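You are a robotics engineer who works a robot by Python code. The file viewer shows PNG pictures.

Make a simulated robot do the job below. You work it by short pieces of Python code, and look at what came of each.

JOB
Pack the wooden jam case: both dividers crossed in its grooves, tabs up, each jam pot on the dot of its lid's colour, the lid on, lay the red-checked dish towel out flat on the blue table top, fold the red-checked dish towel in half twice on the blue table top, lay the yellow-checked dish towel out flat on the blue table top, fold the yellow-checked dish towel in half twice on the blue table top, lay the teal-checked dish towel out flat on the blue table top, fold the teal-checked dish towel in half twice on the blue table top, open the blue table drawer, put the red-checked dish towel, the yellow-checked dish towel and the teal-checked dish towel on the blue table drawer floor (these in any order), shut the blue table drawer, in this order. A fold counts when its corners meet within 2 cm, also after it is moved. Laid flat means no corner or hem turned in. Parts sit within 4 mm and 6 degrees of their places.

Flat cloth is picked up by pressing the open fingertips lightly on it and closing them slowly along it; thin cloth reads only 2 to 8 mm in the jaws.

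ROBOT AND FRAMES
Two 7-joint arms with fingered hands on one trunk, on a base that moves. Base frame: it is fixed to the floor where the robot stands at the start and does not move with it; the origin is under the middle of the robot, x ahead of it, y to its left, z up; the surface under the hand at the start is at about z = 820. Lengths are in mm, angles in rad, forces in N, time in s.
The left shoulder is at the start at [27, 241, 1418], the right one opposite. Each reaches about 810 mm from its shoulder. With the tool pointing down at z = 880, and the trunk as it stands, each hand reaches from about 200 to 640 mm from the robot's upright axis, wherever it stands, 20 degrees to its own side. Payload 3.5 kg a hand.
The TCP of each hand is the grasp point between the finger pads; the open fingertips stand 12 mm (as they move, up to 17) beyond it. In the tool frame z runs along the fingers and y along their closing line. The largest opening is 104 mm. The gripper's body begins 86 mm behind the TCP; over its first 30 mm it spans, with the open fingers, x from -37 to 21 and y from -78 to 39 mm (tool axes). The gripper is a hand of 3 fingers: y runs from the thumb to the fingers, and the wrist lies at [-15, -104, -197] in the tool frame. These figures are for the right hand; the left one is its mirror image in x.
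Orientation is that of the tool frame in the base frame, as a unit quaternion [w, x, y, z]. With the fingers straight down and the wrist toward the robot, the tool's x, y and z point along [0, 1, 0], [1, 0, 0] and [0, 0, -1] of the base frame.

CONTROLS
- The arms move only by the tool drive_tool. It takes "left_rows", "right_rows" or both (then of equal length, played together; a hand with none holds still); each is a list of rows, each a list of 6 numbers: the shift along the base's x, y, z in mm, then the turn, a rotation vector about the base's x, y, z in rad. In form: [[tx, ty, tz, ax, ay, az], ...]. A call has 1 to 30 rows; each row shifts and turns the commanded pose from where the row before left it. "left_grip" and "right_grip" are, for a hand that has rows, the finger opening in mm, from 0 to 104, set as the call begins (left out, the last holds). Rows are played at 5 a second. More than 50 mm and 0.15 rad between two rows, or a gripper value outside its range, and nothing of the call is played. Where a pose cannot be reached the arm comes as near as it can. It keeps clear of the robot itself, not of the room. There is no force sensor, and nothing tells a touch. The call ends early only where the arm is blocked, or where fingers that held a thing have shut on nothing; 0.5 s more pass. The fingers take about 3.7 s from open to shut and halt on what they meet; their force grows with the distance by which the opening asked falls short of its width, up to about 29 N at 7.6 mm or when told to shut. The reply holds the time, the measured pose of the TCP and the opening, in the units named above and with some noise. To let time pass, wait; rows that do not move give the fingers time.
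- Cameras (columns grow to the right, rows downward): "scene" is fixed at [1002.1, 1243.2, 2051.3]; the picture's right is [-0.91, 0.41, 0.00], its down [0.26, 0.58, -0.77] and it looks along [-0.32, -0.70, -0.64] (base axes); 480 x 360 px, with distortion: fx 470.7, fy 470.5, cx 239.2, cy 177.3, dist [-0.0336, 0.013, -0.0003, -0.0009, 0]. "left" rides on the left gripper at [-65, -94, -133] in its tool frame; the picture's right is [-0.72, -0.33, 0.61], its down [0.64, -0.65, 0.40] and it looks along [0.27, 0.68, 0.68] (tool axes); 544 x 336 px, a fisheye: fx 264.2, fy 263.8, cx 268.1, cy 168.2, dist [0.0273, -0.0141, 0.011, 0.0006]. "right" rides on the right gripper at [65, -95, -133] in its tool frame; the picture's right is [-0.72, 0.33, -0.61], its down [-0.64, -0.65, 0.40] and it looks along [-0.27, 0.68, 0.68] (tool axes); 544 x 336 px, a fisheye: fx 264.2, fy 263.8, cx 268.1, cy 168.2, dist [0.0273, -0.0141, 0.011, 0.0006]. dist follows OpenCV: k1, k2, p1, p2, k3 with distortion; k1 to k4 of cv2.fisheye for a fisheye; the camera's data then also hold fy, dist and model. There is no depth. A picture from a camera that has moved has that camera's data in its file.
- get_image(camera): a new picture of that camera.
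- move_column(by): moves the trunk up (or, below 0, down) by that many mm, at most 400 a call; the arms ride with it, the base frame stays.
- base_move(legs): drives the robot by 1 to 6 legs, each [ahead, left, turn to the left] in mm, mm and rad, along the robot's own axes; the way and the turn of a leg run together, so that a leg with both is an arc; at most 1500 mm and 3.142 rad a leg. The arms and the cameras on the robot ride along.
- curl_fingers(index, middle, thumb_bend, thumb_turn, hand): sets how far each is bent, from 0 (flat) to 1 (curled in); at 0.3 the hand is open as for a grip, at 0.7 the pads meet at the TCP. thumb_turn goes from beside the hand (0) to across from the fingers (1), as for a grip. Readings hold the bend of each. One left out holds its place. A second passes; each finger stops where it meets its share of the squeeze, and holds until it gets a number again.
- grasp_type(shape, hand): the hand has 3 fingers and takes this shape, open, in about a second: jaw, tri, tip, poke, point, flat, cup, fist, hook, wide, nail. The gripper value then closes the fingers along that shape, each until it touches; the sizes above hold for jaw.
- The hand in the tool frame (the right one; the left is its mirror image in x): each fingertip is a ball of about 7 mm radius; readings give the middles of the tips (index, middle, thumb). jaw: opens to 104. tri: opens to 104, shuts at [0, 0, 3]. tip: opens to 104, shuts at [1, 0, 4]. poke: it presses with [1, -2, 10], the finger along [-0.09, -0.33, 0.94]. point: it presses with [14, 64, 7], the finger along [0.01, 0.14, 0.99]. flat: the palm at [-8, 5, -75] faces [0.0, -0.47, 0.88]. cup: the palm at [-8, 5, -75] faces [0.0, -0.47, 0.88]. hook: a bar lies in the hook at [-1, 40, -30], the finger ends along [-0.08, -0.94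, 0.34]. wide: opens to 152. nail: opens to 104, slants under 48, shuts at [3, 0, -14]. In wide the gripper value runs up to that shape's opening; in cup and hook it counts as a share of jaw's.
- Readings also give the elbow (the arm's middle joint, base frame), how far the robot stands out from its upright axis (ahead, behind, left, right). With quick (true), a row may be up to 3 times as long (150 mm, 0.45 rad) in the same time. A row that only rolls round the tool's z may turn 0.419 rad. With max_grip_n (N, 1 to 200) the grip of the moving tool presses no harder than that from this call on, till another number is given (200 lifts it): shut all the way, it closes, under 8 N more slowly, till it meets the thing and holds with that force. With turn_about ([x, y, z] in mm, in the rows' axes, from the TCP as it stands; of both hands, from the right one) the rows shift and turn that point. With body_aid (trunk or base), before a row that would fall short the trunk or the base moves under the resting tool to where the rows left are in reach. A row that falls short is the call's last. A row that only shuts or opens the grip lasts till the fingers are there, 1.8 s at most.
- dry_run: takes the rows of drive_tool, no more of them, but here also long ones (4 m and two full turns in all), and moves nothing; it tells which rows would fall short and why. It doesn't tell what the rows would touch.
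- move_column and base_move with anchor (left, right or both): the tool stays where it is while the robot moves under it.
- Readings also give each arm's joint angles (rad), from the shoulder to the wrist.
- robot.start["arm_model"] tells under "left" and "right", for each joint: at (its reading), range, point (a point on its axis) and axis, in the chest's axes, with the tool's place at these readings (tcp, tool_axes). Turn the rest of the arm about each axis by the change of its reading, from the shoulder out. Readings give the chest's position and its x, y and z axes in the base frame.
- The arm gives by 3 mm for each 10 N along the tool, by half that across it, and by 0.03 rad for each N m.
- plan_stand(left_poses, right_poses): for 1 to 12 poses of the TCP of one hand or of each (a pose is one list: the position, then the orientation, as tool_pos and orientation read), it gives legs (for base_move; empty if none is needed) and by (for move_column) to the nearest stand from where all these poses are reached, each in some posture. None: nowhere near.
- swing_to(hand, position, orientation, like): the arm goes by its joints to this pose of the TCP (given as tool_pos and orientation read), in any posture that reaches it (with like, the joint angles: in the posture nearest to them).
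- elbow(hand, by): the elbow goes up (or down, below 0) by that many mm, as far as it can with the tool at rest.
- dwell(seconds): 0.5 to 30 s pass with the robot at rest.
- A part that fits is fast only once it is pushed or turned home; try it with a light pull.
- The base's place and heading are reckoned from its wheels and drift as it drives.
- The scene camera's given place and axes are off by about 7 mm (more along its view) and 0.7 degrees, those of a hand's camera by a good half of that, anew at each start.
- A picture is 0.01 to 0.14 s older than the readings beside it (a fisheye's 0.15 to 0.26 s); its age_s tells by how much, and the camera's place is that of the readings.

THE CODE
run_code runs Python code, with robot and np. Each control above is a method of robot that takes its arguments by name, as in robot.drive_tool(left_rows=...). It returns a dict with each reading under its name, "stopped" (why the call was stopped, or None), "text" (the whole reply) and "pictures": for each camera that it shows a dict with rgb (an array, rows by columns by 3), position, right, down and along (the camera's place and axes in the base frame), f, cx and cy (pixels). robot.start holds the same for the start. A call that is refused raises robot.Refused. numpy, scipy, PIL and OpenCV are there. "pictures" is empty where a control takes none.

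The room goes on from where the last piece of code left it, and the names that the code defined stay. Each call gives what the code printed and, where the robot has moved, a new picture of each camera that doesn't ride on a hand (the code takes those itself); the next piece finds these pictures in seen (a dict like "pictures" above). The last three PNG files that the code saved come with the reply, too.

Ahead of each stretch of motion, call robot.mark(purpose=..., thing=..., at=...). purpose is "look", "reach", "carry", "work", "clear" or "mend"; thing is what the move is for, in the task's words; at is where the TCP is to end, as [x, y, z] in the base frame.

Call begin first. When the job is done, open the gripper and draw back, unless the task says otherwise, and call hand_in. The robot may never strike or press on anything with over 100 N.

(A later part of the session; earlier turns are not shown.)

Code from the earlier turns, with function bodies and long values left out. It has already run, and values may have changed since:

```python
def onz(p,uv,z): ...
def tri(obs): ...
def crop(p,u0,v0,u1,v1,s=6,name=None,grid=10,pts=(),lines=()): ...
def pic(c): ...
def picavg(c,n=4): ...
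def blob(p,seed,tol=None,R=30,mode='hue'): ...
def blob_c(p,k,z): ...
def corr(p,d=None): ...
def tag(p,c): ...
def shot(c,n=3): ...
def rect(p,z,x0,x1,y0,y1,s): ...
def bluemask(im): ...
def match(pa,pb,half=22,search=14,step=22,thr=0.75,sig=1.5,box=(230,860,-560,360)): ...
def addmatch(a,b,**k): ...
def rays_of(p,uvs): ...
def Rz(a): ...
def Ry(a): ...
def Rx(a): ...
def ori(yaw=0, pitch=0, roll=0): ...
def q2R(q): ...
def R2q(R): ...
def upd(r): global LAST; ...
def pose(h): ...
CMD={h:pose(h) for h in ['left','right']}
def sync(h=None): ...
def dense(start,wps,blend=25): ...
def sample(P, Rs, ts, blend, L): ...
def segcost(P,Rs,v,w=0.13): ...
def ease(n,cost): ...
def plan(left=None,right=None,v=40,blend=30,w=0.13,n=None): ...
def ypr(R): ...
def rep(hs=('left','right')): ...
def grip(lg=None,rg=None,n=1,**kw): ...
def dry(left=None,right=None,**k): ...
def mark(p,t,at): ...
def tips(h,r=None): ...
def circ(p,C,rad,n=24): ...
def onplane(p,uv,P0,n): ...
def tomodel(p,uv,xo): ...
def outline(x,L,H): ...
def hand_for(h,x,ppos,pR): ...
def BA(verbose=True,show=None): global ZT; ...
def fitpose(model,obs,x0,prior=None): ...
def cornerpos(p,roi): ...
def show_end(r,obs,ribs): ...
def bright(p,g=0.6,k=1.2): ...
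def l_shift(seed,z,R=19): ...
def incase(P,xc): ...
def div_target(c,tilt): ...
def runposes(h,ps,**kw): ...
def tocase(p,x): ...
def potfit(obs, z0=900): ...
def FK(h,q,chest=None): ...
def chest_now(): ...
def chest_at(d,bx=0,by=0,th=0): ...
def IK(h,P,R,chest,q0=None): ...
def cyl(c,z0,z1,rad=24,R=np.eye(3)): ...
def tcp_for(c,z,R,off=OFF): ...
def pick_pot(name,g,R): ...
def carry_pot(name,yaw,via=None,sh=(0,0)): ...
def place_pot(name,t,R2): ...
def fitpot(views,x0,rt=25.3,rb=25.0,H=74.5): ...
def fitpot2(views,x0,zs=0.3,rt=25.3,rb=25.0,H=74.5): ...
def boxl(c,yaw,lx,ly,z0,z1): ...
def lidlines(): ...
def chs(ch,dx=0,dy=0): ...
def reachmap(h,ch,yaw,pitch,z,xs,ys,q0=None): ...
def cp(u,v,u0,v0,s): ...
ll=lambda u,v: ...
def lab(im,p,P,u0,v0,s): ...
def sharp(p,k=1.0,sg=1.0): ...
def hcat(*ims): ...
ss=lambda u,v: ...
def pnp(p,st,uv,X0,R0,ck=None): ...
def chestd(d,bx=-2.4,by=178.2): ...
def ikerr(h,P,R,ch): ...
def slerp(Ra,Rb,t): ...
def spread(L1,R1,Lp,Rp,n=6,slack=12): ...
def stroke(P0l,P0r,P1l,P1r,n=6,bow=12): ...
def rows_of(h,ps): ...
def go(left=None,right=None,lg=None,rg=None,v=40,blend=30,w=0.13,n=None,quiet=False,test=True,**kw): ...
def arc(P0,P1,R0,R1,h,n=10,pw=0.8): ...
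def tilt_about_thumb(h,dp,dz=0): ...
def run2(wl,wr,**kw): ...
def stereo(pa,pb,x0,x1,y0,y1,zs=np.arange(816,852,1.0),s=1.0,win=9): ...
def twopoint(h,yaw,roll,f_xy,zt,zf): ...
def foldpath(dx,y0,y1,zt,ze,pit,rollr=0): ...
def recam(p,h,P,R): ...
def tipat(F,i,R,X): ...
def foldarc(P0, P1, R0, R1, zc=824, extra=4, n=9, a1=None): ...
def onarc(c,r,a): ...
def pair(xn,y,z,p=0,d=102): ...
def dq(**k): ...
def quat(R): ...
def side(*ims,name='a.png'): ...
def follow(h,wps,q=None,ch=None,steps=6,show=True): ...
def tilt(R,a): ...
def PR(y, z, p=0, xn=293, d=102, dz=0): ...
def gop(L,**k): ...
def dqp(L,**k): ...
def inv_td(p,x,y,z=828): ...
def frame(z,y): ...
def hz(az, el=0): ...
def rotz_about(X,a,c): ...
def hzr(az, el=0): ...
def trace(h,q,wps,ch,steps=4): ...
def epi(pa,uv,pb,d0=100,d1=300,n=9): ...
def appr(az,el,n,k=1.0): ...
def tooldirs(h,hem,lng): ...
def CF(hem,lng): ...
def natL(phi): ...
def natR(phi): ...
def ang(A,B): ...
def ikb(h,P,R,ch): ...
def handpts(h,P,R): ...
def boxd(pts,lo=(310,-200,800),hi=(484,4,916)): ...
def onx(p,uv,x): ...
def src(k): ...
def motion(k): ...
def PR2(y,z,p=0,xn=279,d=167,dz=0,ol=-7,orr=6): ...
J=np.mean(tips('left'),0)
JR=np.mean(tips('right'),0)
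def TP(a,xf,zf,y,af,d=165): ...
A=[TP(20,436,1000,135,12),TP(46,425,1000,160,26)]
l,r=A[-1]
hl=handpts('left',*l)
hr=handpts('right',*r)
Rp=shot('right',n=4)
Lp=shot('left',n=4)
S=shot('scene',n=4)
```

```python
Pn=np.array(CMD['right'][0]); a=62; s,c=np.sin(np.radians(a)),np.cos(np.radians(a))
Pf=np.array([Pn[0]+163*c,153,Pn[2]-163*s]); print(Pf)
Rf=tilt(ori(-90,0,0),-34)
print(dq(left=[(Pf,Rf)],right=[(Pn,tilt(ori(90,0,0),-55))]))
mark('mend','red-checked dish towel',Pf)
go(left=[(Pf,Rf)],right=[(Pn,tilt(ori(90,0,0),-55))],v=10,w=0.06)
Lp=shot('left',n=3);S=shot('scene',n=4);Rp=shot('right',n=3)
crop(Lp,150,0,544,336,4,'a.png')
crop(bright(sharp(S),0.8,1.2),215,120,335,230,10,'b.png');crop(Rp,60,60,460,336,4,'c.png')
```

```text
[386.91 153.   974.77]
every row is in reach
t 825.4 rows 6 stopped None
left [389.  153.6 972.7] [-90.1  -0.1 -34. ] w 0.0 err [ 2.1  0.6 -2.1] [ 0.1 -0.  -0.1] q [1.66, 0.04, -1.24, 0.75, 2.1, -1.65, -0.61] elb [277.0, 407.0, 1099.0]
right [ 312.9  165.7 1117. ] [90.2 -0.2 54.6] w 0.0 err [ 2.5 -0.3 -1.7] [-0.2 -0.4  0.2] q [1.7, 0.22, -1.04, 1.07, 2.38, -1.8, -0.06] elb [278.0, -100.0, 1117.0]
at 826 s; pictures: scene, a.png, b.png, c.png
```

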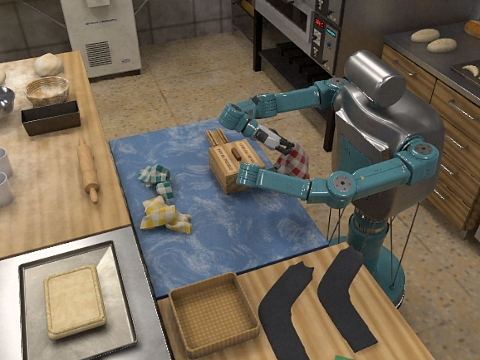

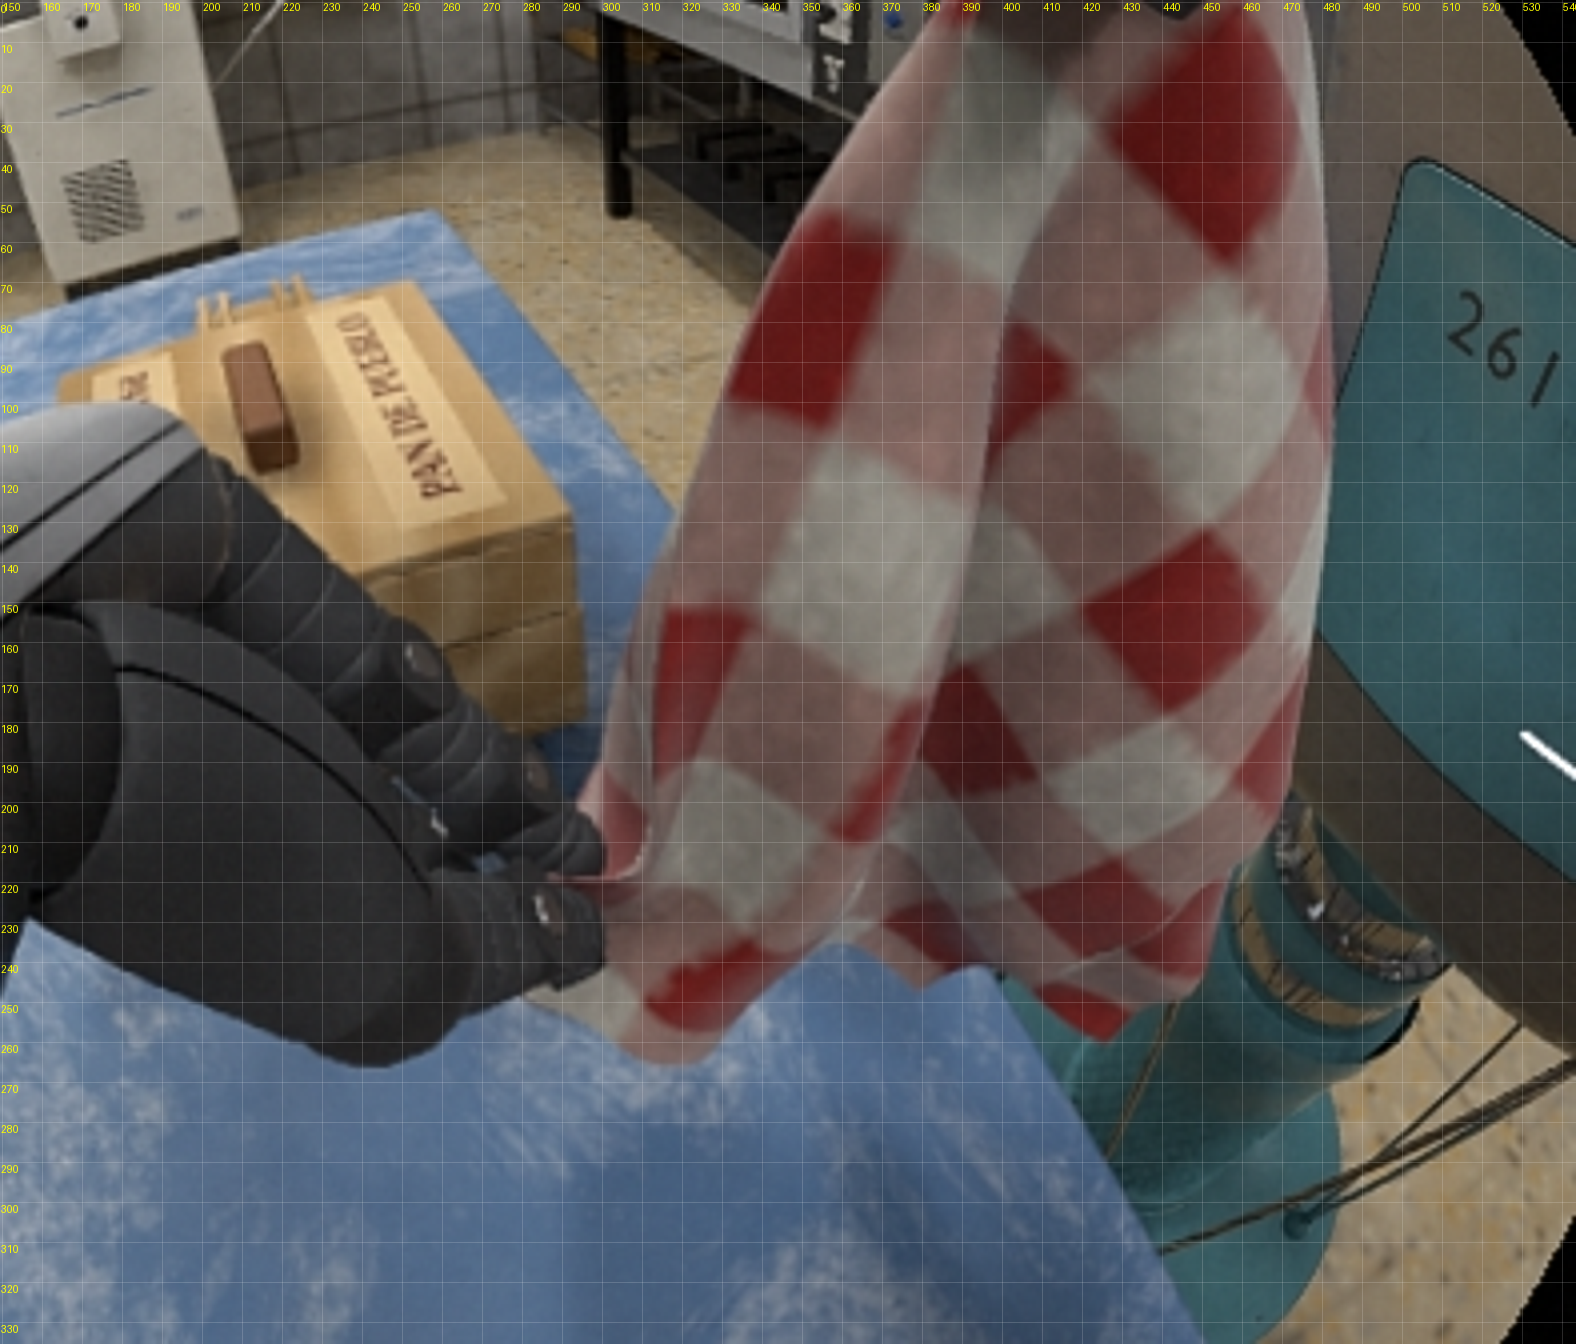

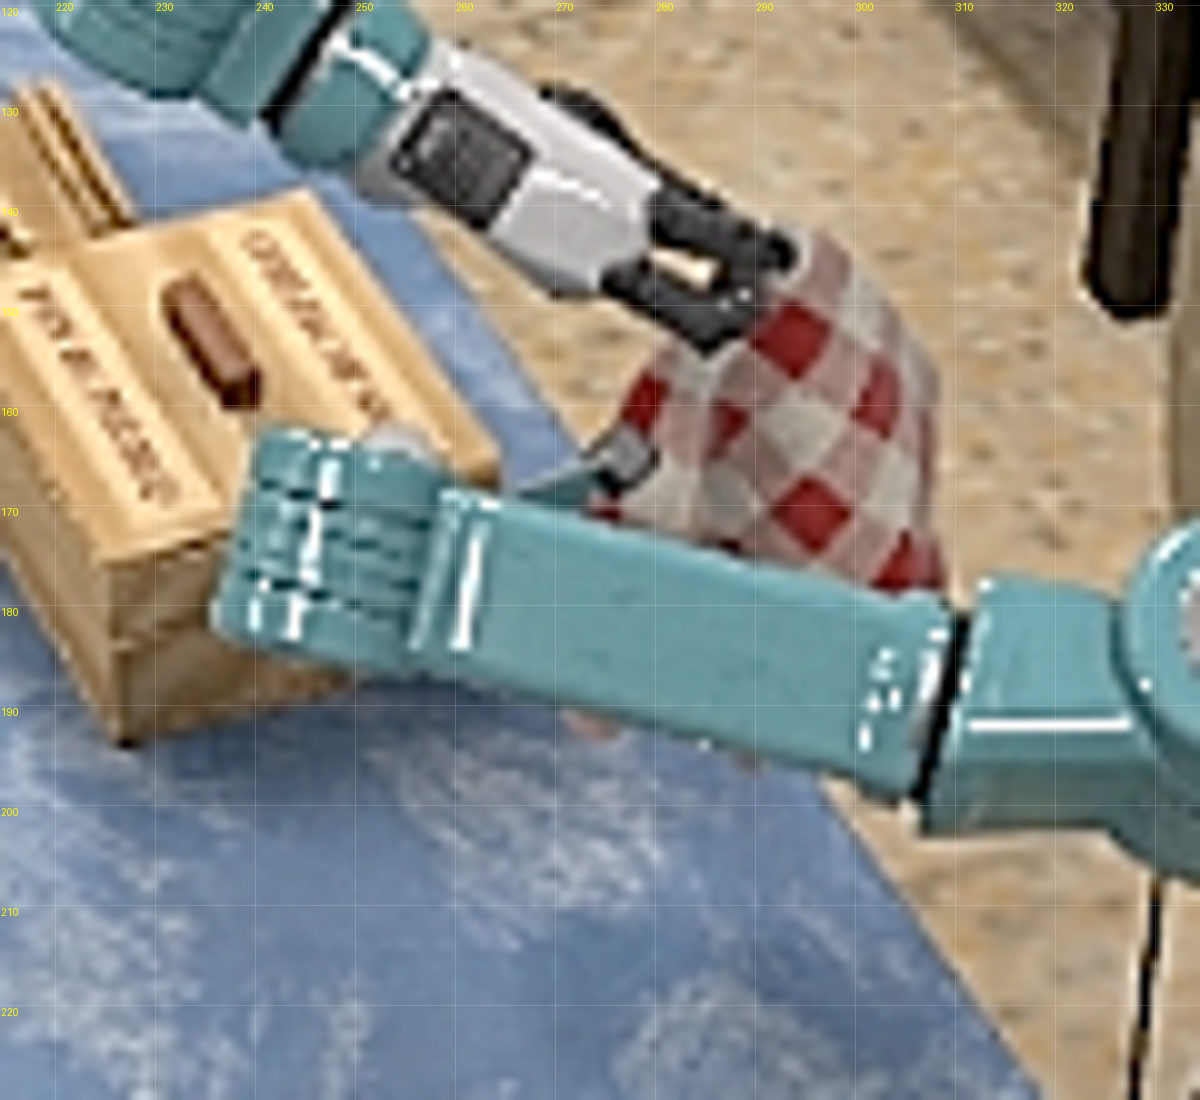

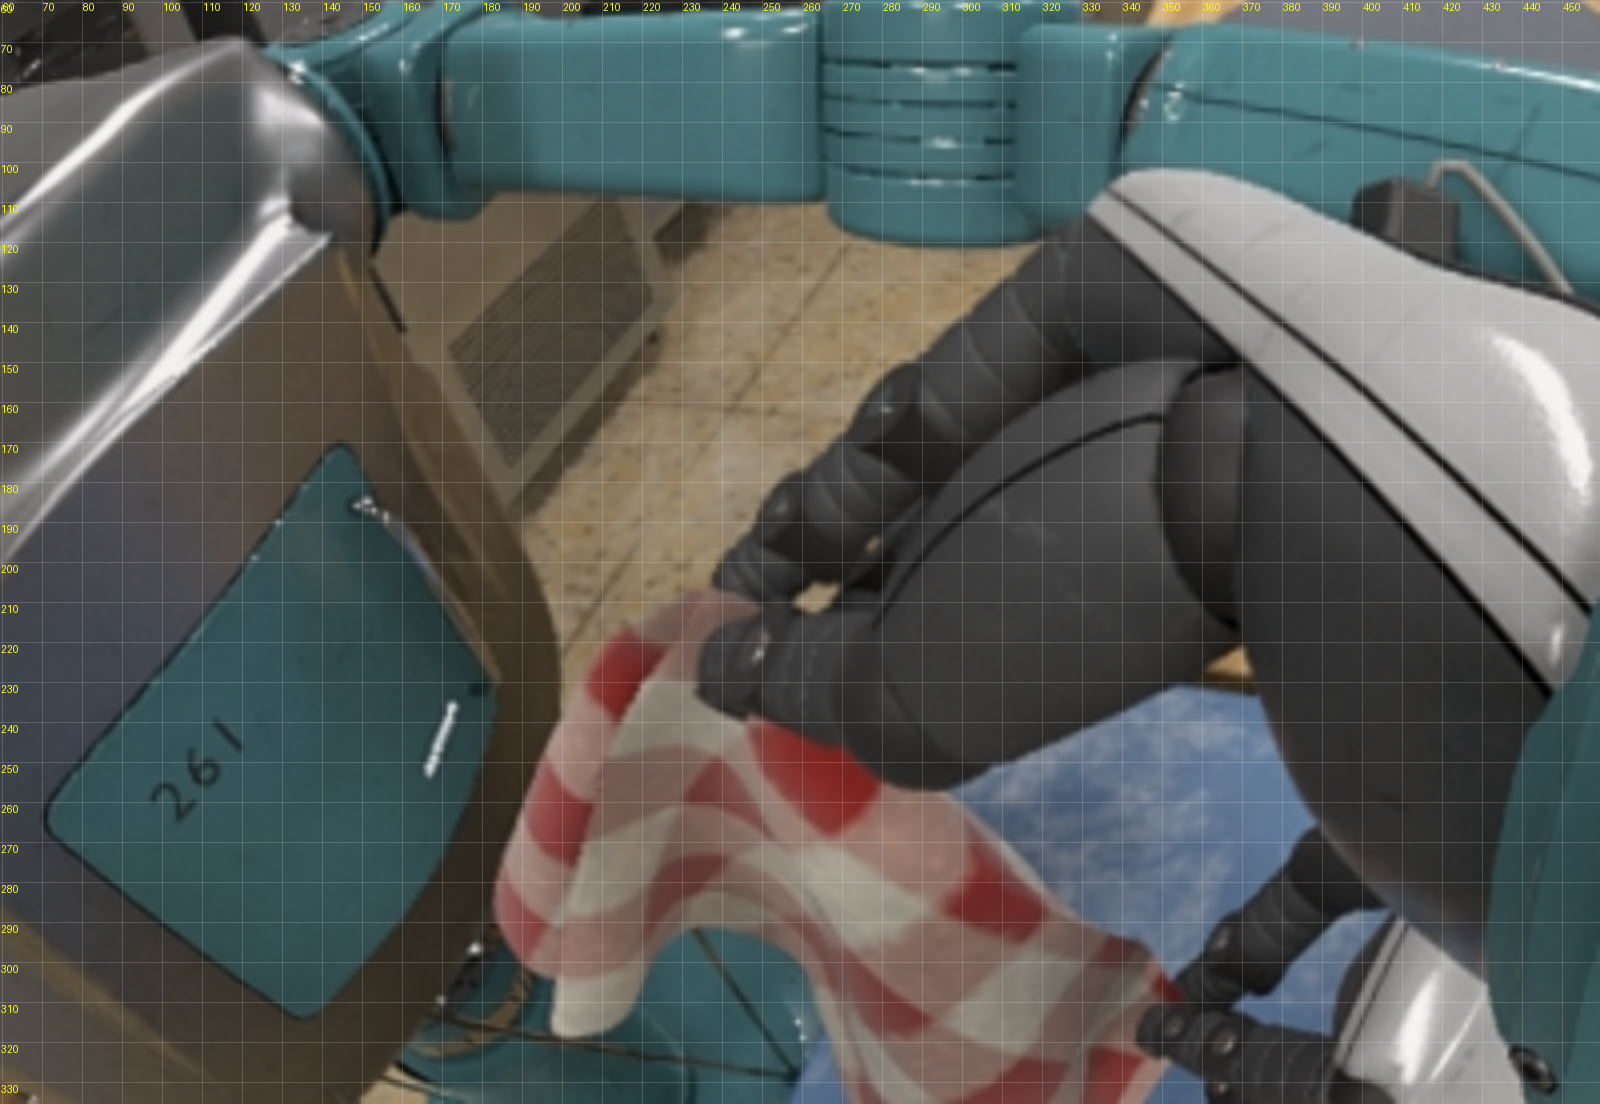

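```python
Pf,Rf=CMD['left']; Pn,Rn=CMD['right']
Rh=hz(-100,10)
Lw=[(Pf+[35,5,15],Rf),((410,270,1000),slerp(Rf,Rh,0.5)),((350,330,1000),Rh)]
Rw=[(Pn+[0,0,8],Rn),((320,168,1190),tilt(ori(90,0,0),-40)),((325,170,1245),tilt(ori(90,0,0),-30))]
print(dq(left=Lw,right=Rw,v=22))
follow('left',Lw);follow('right',Rw)
```

```text
every row is in reach
   [421.91 158.   989.77] [ 1.77 -0.19 -1.16  0.2   2.01 -1.81 -0.86] 5.8 [ 267.  340. 1136.]
   [ 410.  270. 1000.] [ 1.59  0.11 -1.46  0.06  2.83 -1.9  -0.62] 47.4 [ 274.  427. 1074.]
   [ 350.  330. 1000.] [ 1.27  0.26 -0.91  0.06  2.83 -1.92 -0.38] 146.7 [244. 476. 996.]
   [ 310.38  166.   1126.69] [ 1.71  0.22 -1.03  1.08  2.4  -1.8  -0.04] 0.0 [ 278. -100. 1121.]
   [ 320.  168. 1190.] [ 1.92  0.17 -1.01  0.99  2.32 -1.84 -0.1 ] 0.0 [ 273.  -88. 1186.]
   [ 325.  170. 1245.] [ 2.11  0.11 -1.    0.83  2.26 -1.9  -0.19] 0.0 [ 258.  -68. 1239.]
at 826 s; pictures: scene
```

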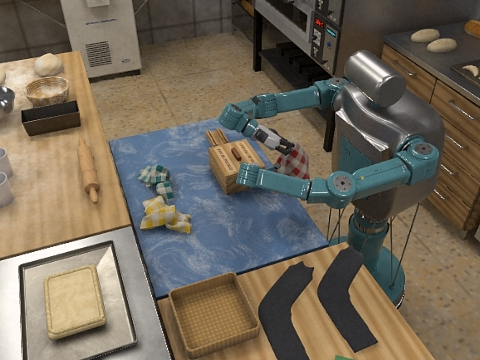

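```python
Lw=[(Pf+[14,2,10],Rf),((405,240,995),slerp(Rf,Rh,0.35)),((350,330,1000),Rh)]
follow('left',Lw)
mark('mend','red-checked dish towel',[350,330,1000])
grip(lg=30,n=4)
go(left=Lw,right=Rw,v=22)
upd(robot.dwell(seconds=2))
Lp=shot('left',n=3);S=shot('scene',n=4);Rp=shot('right',n=3)
crop(Lp,0,0,544,336,3,'a.png')
crop(bright(sharp(S),0.8,1.2),235,90,335,200,10,'b.png');crop(Rp,60,60,460,336,3,'c.png')
```

```text
[400.91 155.   984.77] [ 1.7  -0.02 -1.23  0.59  2.1  -1.7  -0.67] 0.0 [ 276.  388. 1113.]
   [405. 240. 995.] [ 1.42  0.46 -1.05  1.05  2.34 -1.45 -0.34] 0.0 [ 245.  531. 1042.]
   [ 350.  330. 1000.] [ 0.42  1.02 -0.49  1.97  2.83 -0.52 -0.13] 0.0 [ 35. 671. 965.]
t 827.7 stopped None [('left', 29.0, [389.1, 153.6, 972.7])]
t 831.5 rows 16 stopped None
left [352.7 330.4 998.5] [-10.1   0.1 -99.7] w 29.0 err [ 2.7  0.4 -1.5] [ 0.3 -0.1 -0.1] q [0.32, 0.86, -0.28, 1.96, 2.46, -0.62, 0.18] elb [25.0, 643.0, 925.0]
right [ 327.8  169.7 1242.9] [90.2  0.1 29.7] w 0.0 err [ 2.8 -0.3 -2.1] [ 0.1 -0.3  0.2] q [2.11, 0.1, -1.0, 0.82, 2.26, -1.9, -0.2] elb [258.0, -66.9, 1239.0]
at 834 s; pictures: scene, a.png, b.png, c.png
```

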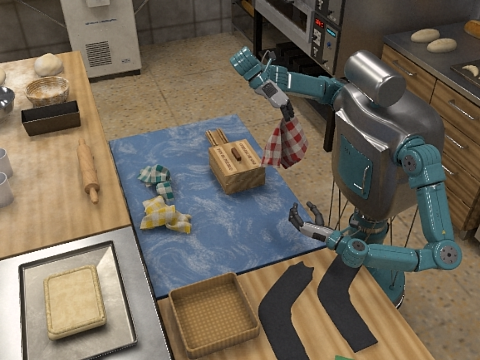

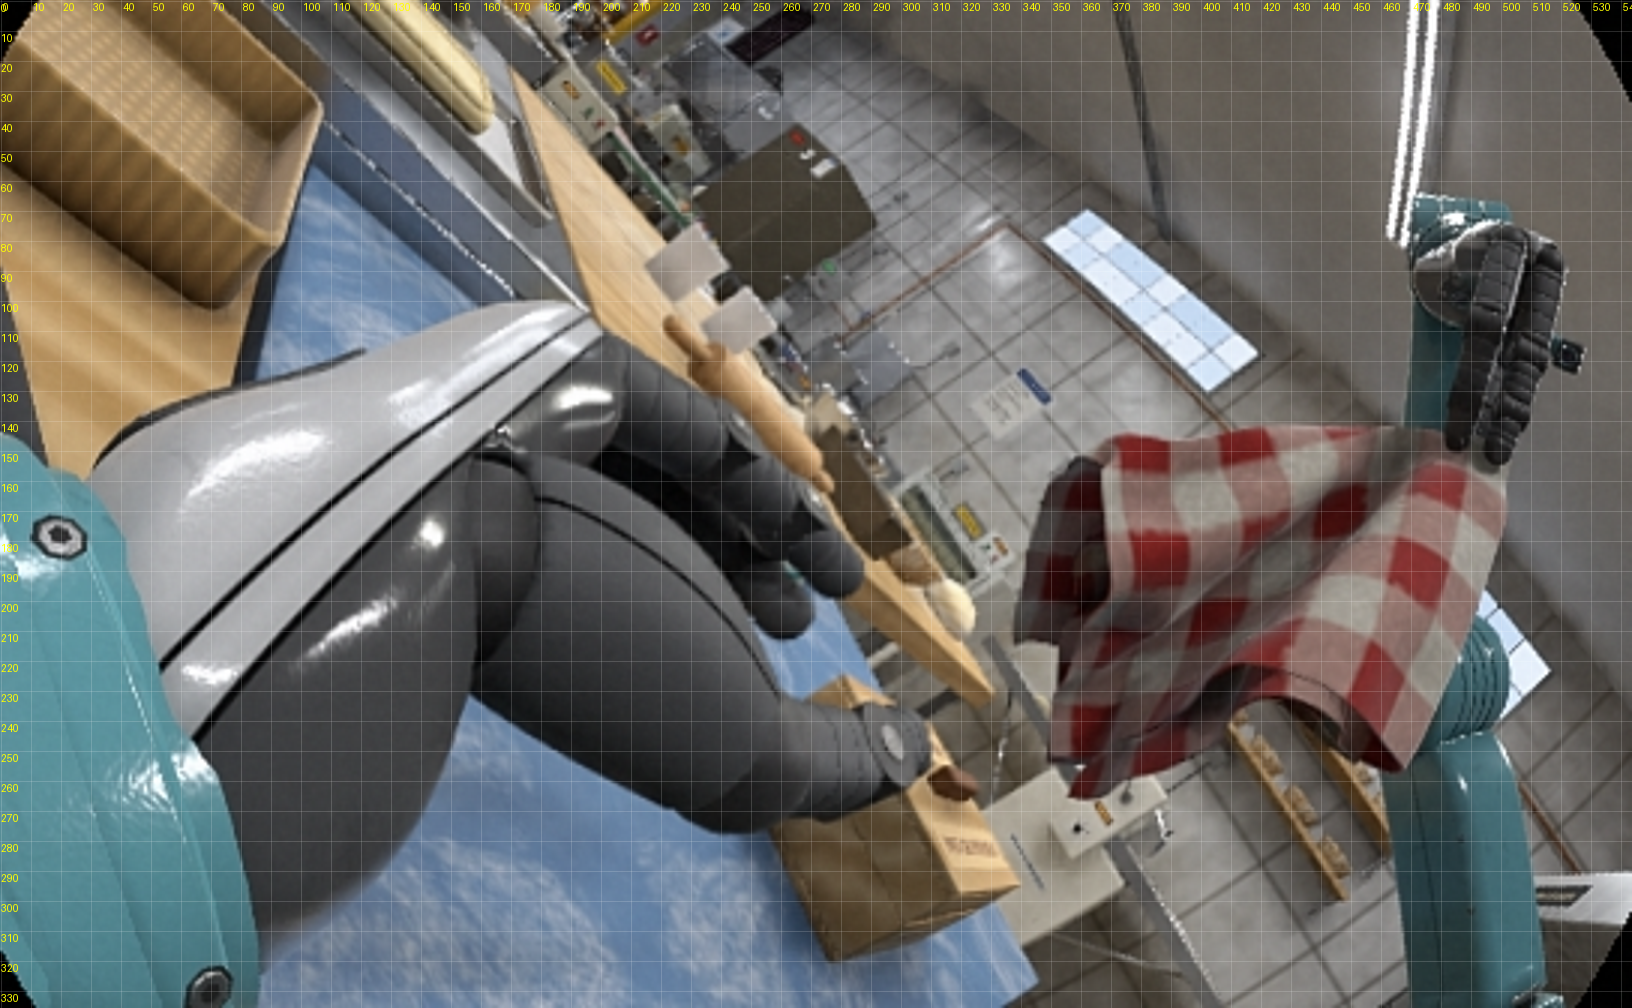

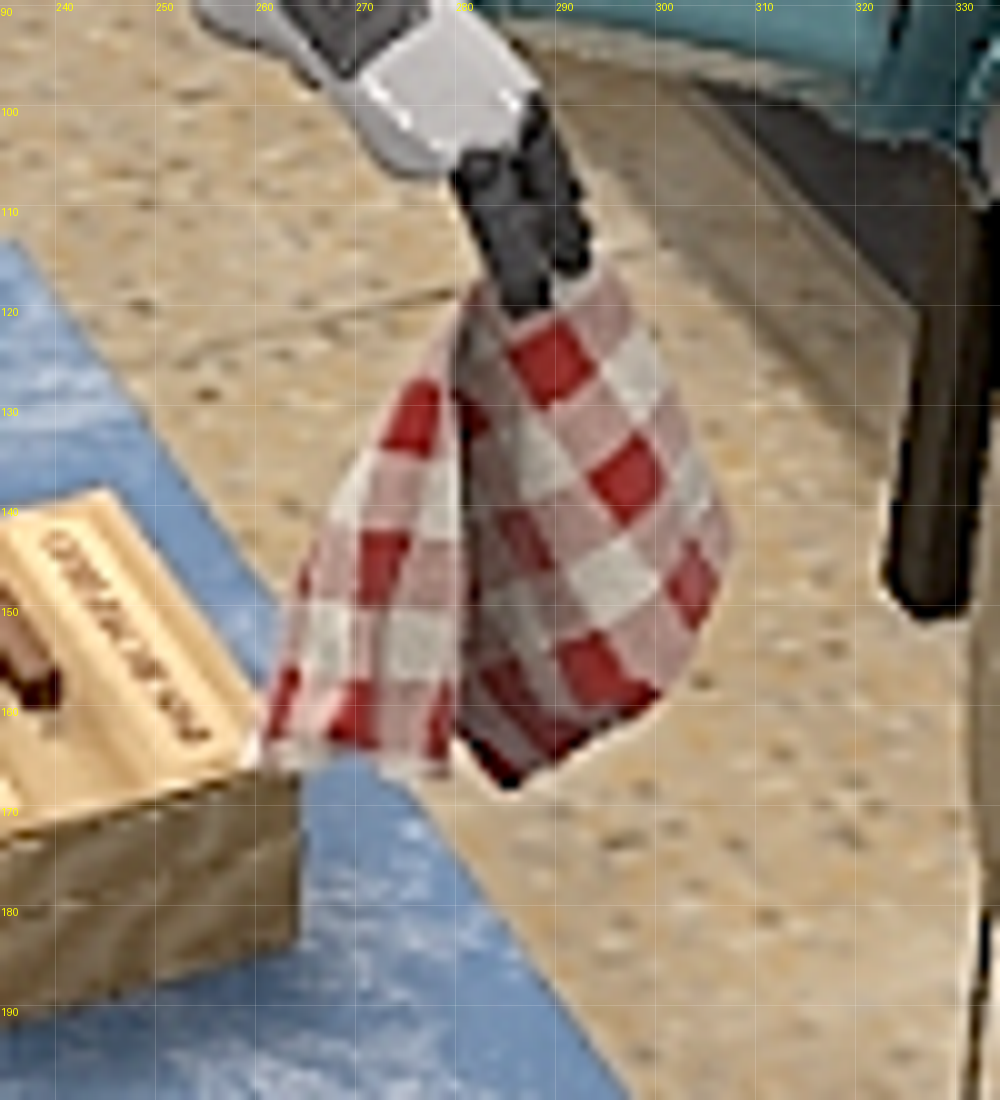

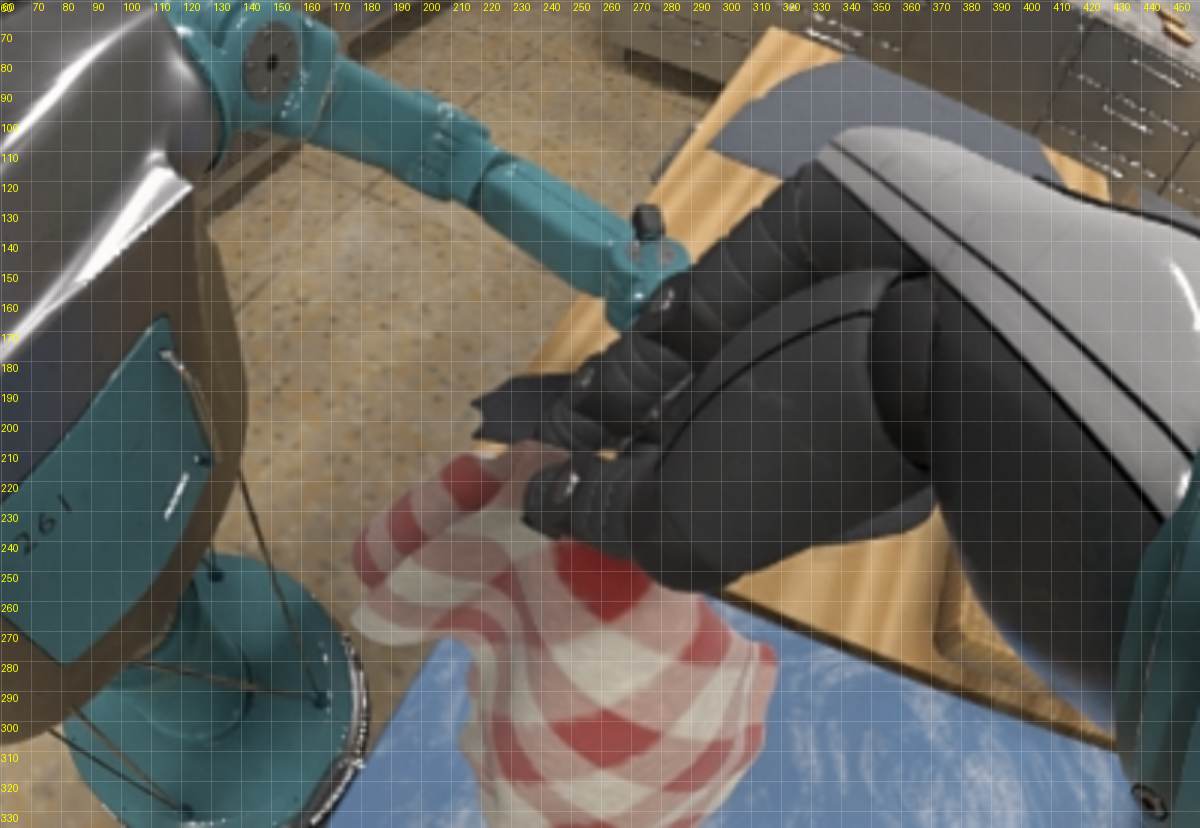

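```python
Lp=shot('left',n=8);S=shot('scene',n=8)
crop(bright(sharp(Lp),0.6,1.3),325,135,485,285,9,'a.png')
crop(bright(sharp(S),0.6,1.3),268,140,312,175,25,'b.png')
for a_ in [(349.5,253),(356,266),(338,214)]:
    for b_ in [(285.5,168.5),(279.5,163),(278,167)]:
        X,e=tri([(Lp,a_),(S,b_)]); print(a_,b_,X,e,np.linalg.norm(X-pose('right')[0]).round())
```

```text
(349.5, 253) (285.5, 168.5) [ 328.4  163.  1016.1] [[4.0, 1.2], [-0.9, 1.1]] 227.0
(349.5, 253) (279.5, 163) [ 332.9  125.8 1014.3] [[4.3, 1.3], [-1.0, 1.3]] 233.0
(349.5, 253) (278, 167) [ 337.4  133.  1010.1] [[-0.9, -0.3], [0.2, -0.3]] 236.0
(356, 266) (285.5, 168.5) [ 316.9  151.1 1009.8] [[-1.0, -0.4], [0.3, -0.3]] 234.0
(356, 266) (279.5, 163) [ 320.   112.1 1007.2] [[-0.7, -0.2], [0.2, -0.2]] 243.0
(356, 266) (278, 167) [ 325.   120.4 1003.3] [[-5.7, -2.0], [1.5, -1.7]] 245.0
(338, 214) (285.5, 168.5) [ 357.2  199.3 1039. ] [[15.4, 3.4], [-2.7, 4.2]] 208.0
(338, 214) (279.5, 163) [ 364.8  167.6 1039.9] [[15.8, 3.5], [-3.1, 4.8]] 206.0
(338, 214) (278, 167) [ 368.6  172.5 1035. ] [[10.1, 2.3], [-2.0, 3.0]] 212.0
at 834 s; pictures: a.png, b.png
```

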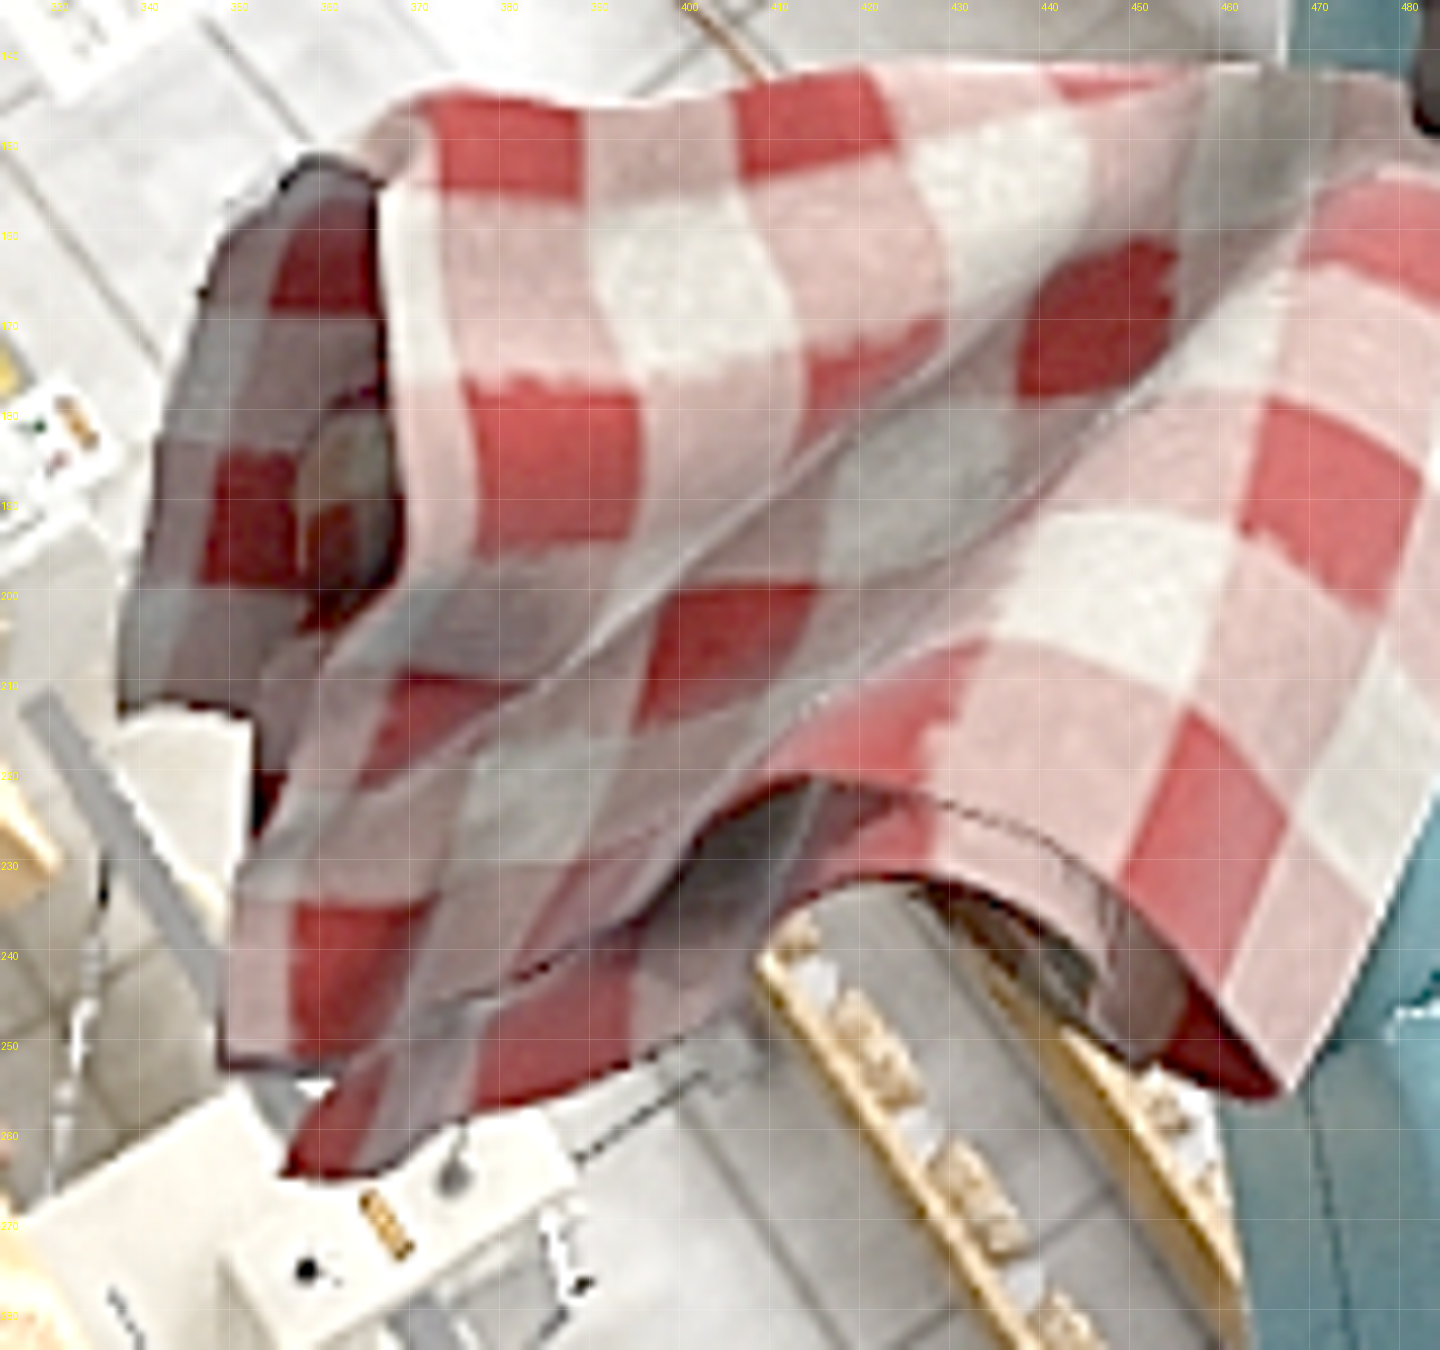

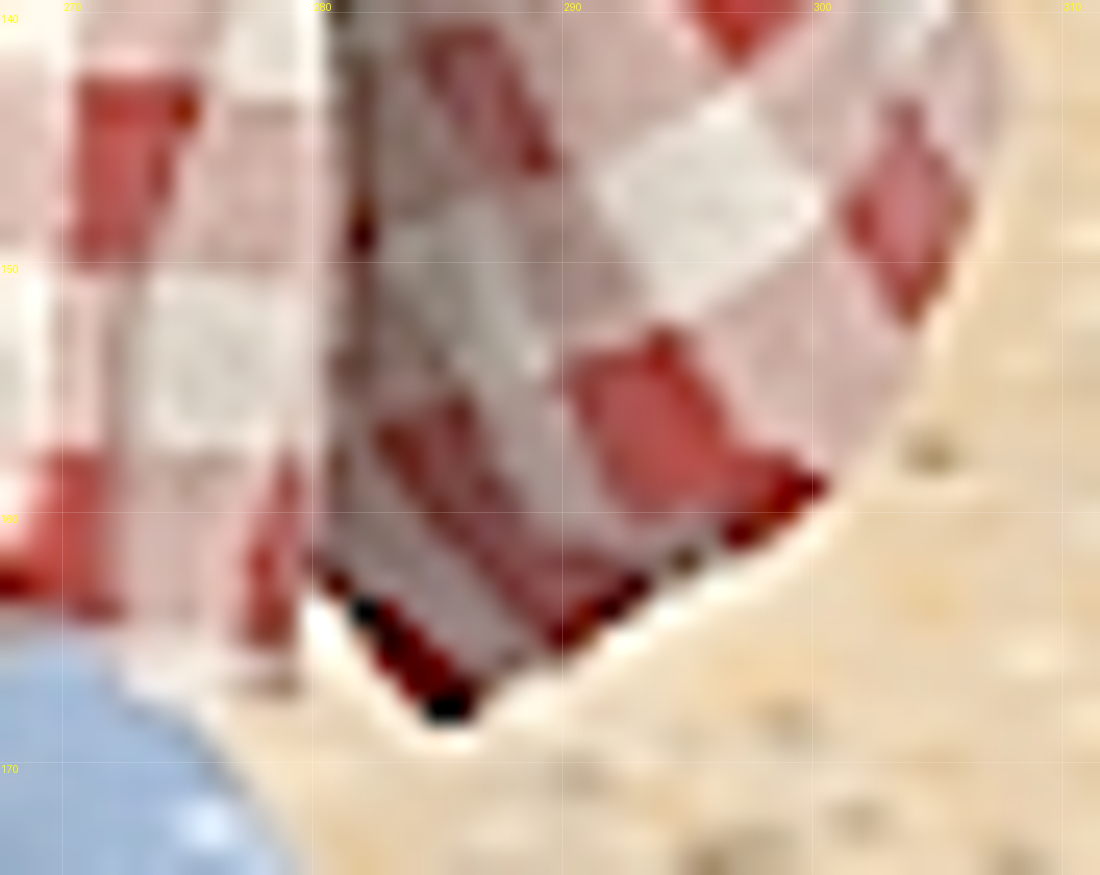

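```python
for a_,b_ in [((377,258.5),(289.5,165.5)),((394,252),(293,163)),((365,252),(280.5,162.5))]:
    print(tri([(Lp,a_),(S,b_)]))
Rn=Rz(-75)@CMD['right'][1]; Pn=np.array([365,170,1290.])
Tp=Pn+Rz(-75)@(np.array([316.9,151.1,1009.8])-pose('right')[0]); print(Tp)
Rh=hz(-75,35); Pp=Tp-95*Rh[:,2]; print(Pp,Pp+Rh@[15,-104,-197])
print(dq(left=[(Pp,Rh)],right=[(Pn,Rn)],v=22)); follow('left',[(Pp,Rh),(Tp,Rh)]);follow('right',[(Pn,Rn)])
```

```text
(array([ 310.7,  167.9, 1034.8]), [[-2.3, -0.8], [0.6, -0.6]])
(array([ 305.5,  181.2, 1053.9]), [[-2.6, -1.0], [0.7, -0.6]])
(array([ 327.8,  132.5, 1027.3]), [[-1.2, -0.4], [0.3, -0.3]])
[ 344.26  175.52 1057.  ]
[ 324.12  250.69 1002.51] [184.13 371.34 877.23]
every row is in reach
   [ 324.12  250.69 1002.51] [-0.08  0.13 -0.27  2.15  2.34 -0.31 -0.22] 0.0 [-80. 452. 828.]
   [ 344.26  175.52 1057.  ] [ 0.17  0.12 -0.56  2.17  2.27  0.05 -0.22] 0.0 [ -9. 442. 822.]
   [ 365.  170. 1290.] [ 2.35  0.47 -1.22  1.49  1.81 -1.42  1.14] 0.0 [ 209. -173. 1285.]
at 834 s; pictures: scene
```

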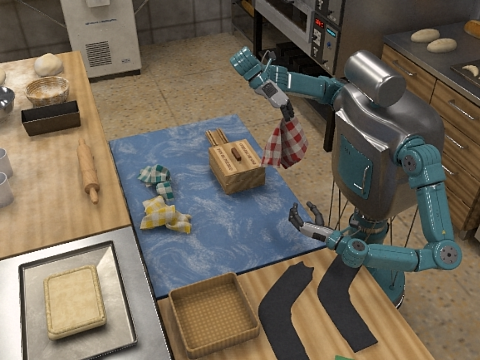

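```python
Rn=Rz(-30)@CMD['right'][1]; Pn=np.array([345,180,1275.])
Tp=Pn+Rz(-30)@(np.array([316.9,151.1,1009.8])-pose('right')[0]); print(Tp)
Rh=hz(-93,32); Pp=Tp-85*Rh[:,2]; print(Pp,Pp+Rh@[15,-104,-197])
print(dq(left=[(Pp,Rh)],right=[(Pn,Rn)],v=22)); follow('left',[(Pp,Rh),(Tp,Rh)]);follow('right',[(Pn,Rn)])
mark('mend','red-checked dish towel',Pp)
go(left=[(Pp,Rh)],right=[(Pn,Rn)],v=16,w=0.07,lg=22)
upd(robot.dwell(seconds=3))
Lp=shot('left',n=6);S=shot('scene',n=6);Rp=shot('right',n=2)
side(crop(bright(sharp(Lp),0.7,1.2),230,120,430,300,5,None,pts=[Tp]),crop(bright(sharp(S),0.7,1.2),255,125,315,195,11,None,pts=[Tp]),name='a.png')
```

```text
[ 326.43  169.24 1042.  ]
[330.21 241.23 996.96] [234.68 405.57 879.84]
every row is in reach
   [330.21 241.23 996.96] [ 0.14  0.39 -0.35  2.03  2.44 -0.44 -0.02] 0.0 [-16. 524. 840.]
   [ 326.43  169.24 1042.  ] [ 0.32  0.37 -0.62  2.12  2.35 -0.11  0.03] 0.0 [ 33. 513. 841.]
   [ 345.  180. 1275.] [ 2.17  0.28 -1.06  1.09  2.14 -1.6   0.27] 0.0 [ 246. -119. 1253.]
t 835.8 rows 9 stopped None
left [332.5 240.9 995.6] [  -3.2    0.3 -122.1] w 21.4 err [ 2.3 -0.3 -1.4] [-0.1 -0.3 -0.2] q [0.14, 0.37, -0.34, 2.01, 2.42, -0.46, -0.01] elb [-15.0, 519.0, 838.0]
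right [ 347.6  179.5 1272. ] [60.3 -0.  29.9] w 0.0 err [ 2.6 -0.5 -3. ] [-0.1 -0.1  0.3] q [2.15, 0.27, -1.03, 1.08, 2.12, -1.62, 0.27] elb [248.0, -117.0, 1249.0]
at 839 s; pictures: scene, a.png
```

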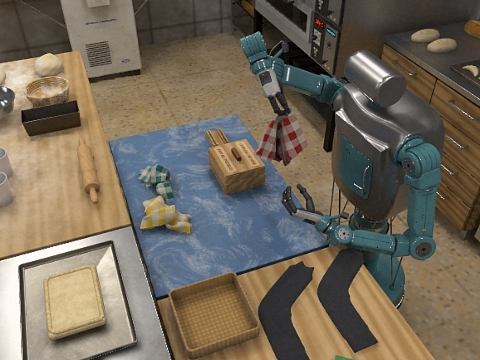

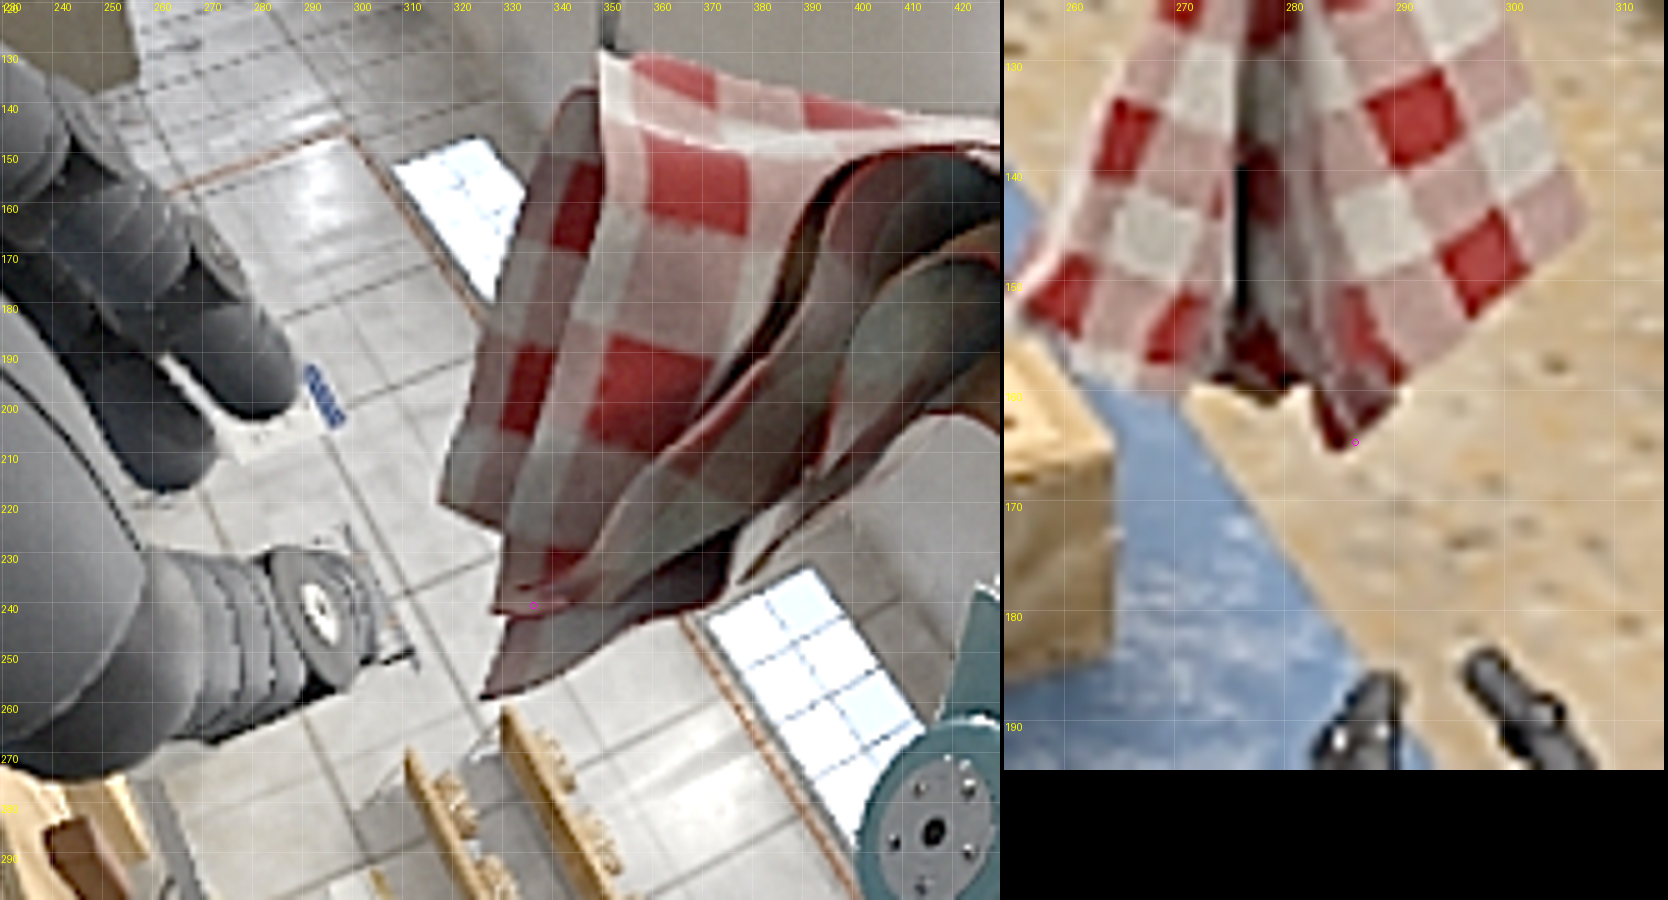

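```python
P0,R0=pose('left')
for a_ in [(328,242),(326,259),(318,220),(333,238)]:
    for b_ in [(284.7,165.7),(279,161.3),(273,159)]:
        X,e=tri([(Lp,a_),(S,b_)]); print(a_,b_,X,e,(R0.T@(X-P0)).round(),np.linalg.norm(X-pose('right')[0]).round())
crop(bright(Lp,0.6,1.3),305,195,385,275,16,'a.png')
```

```text
(328, 242) (284.7, 165.7) [ 330.3  164.7 1035.8] [[-0.3, -0.1], [0.1, -0.1]] [ 7.  2. 86.] 237.0
(328, 242) (279, 161.3) [ 339.6  140.7 1041.8] [[-0.9, -0.4], [0.2, -0.2]] [ 14.  13. 109.] 234.0
(328, 242) (273, 159) [ 350.1  120.7 1044.9] [[-4.0, -2.0], [0.9, -1.0]] [ 22.  25. 127.] 235.0
(326, 259) (284.7, 165.7) [ 321.8  154.1 1027.8] [[-2.9, -1.4], [0.6, -0.6]] [19. -5. 91.] 247.0
(326, 259) (279, 161.3) [ 330.3  128.6 1033. ] [[-3.5, -1.7], [0.8, -0.8]] [ 28.   4. 115.] 245.0
(326, 259) (273, 159) [ 340.1  107.5 1035.4] [[-6.6, -3.3], [1.6, -1.7]] [ 37.  15. 134.] 247.0
(318, 220) (284.7, 165.7) [ 342.5  176.  1039.6] [[8.2, 3.7], [-1.4, 1.9]] [-3. 14. 78.] 232.0
(318, 220) (279, 161.3) [ 353.1  153.4 1046. ] [[7.6, 3.4], [-1.4, 1.9]] [  3.  26. 100.] 228.0
(318, 220) (273, 159) [ 364.6  134.3 1049.4] [[4.4, 2.0], [-0.9, 1.2]] [ 10.  38. 117.] 228.0
(333, 238) (284.7, 165.7) [ 331.5  168.2 1039.9] [[-1.5, -0.7], [0.3, -0.3]] [ 1.  3. 85.] 233.0
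(333, 238) (279, 161.3) [ 341.   144.6 1046.4] [[-2.1, -1.0], [0.5, -0.5]] [  8.  14. 108.] 228.0
(333, 238) (273, 159) [ 351.5  125.1 1049.9] [[-5.3, -2.6], [1.2, -1.4]] [ 15.  26. 126.] 229.0
at 839 s; pictures: a.png
```

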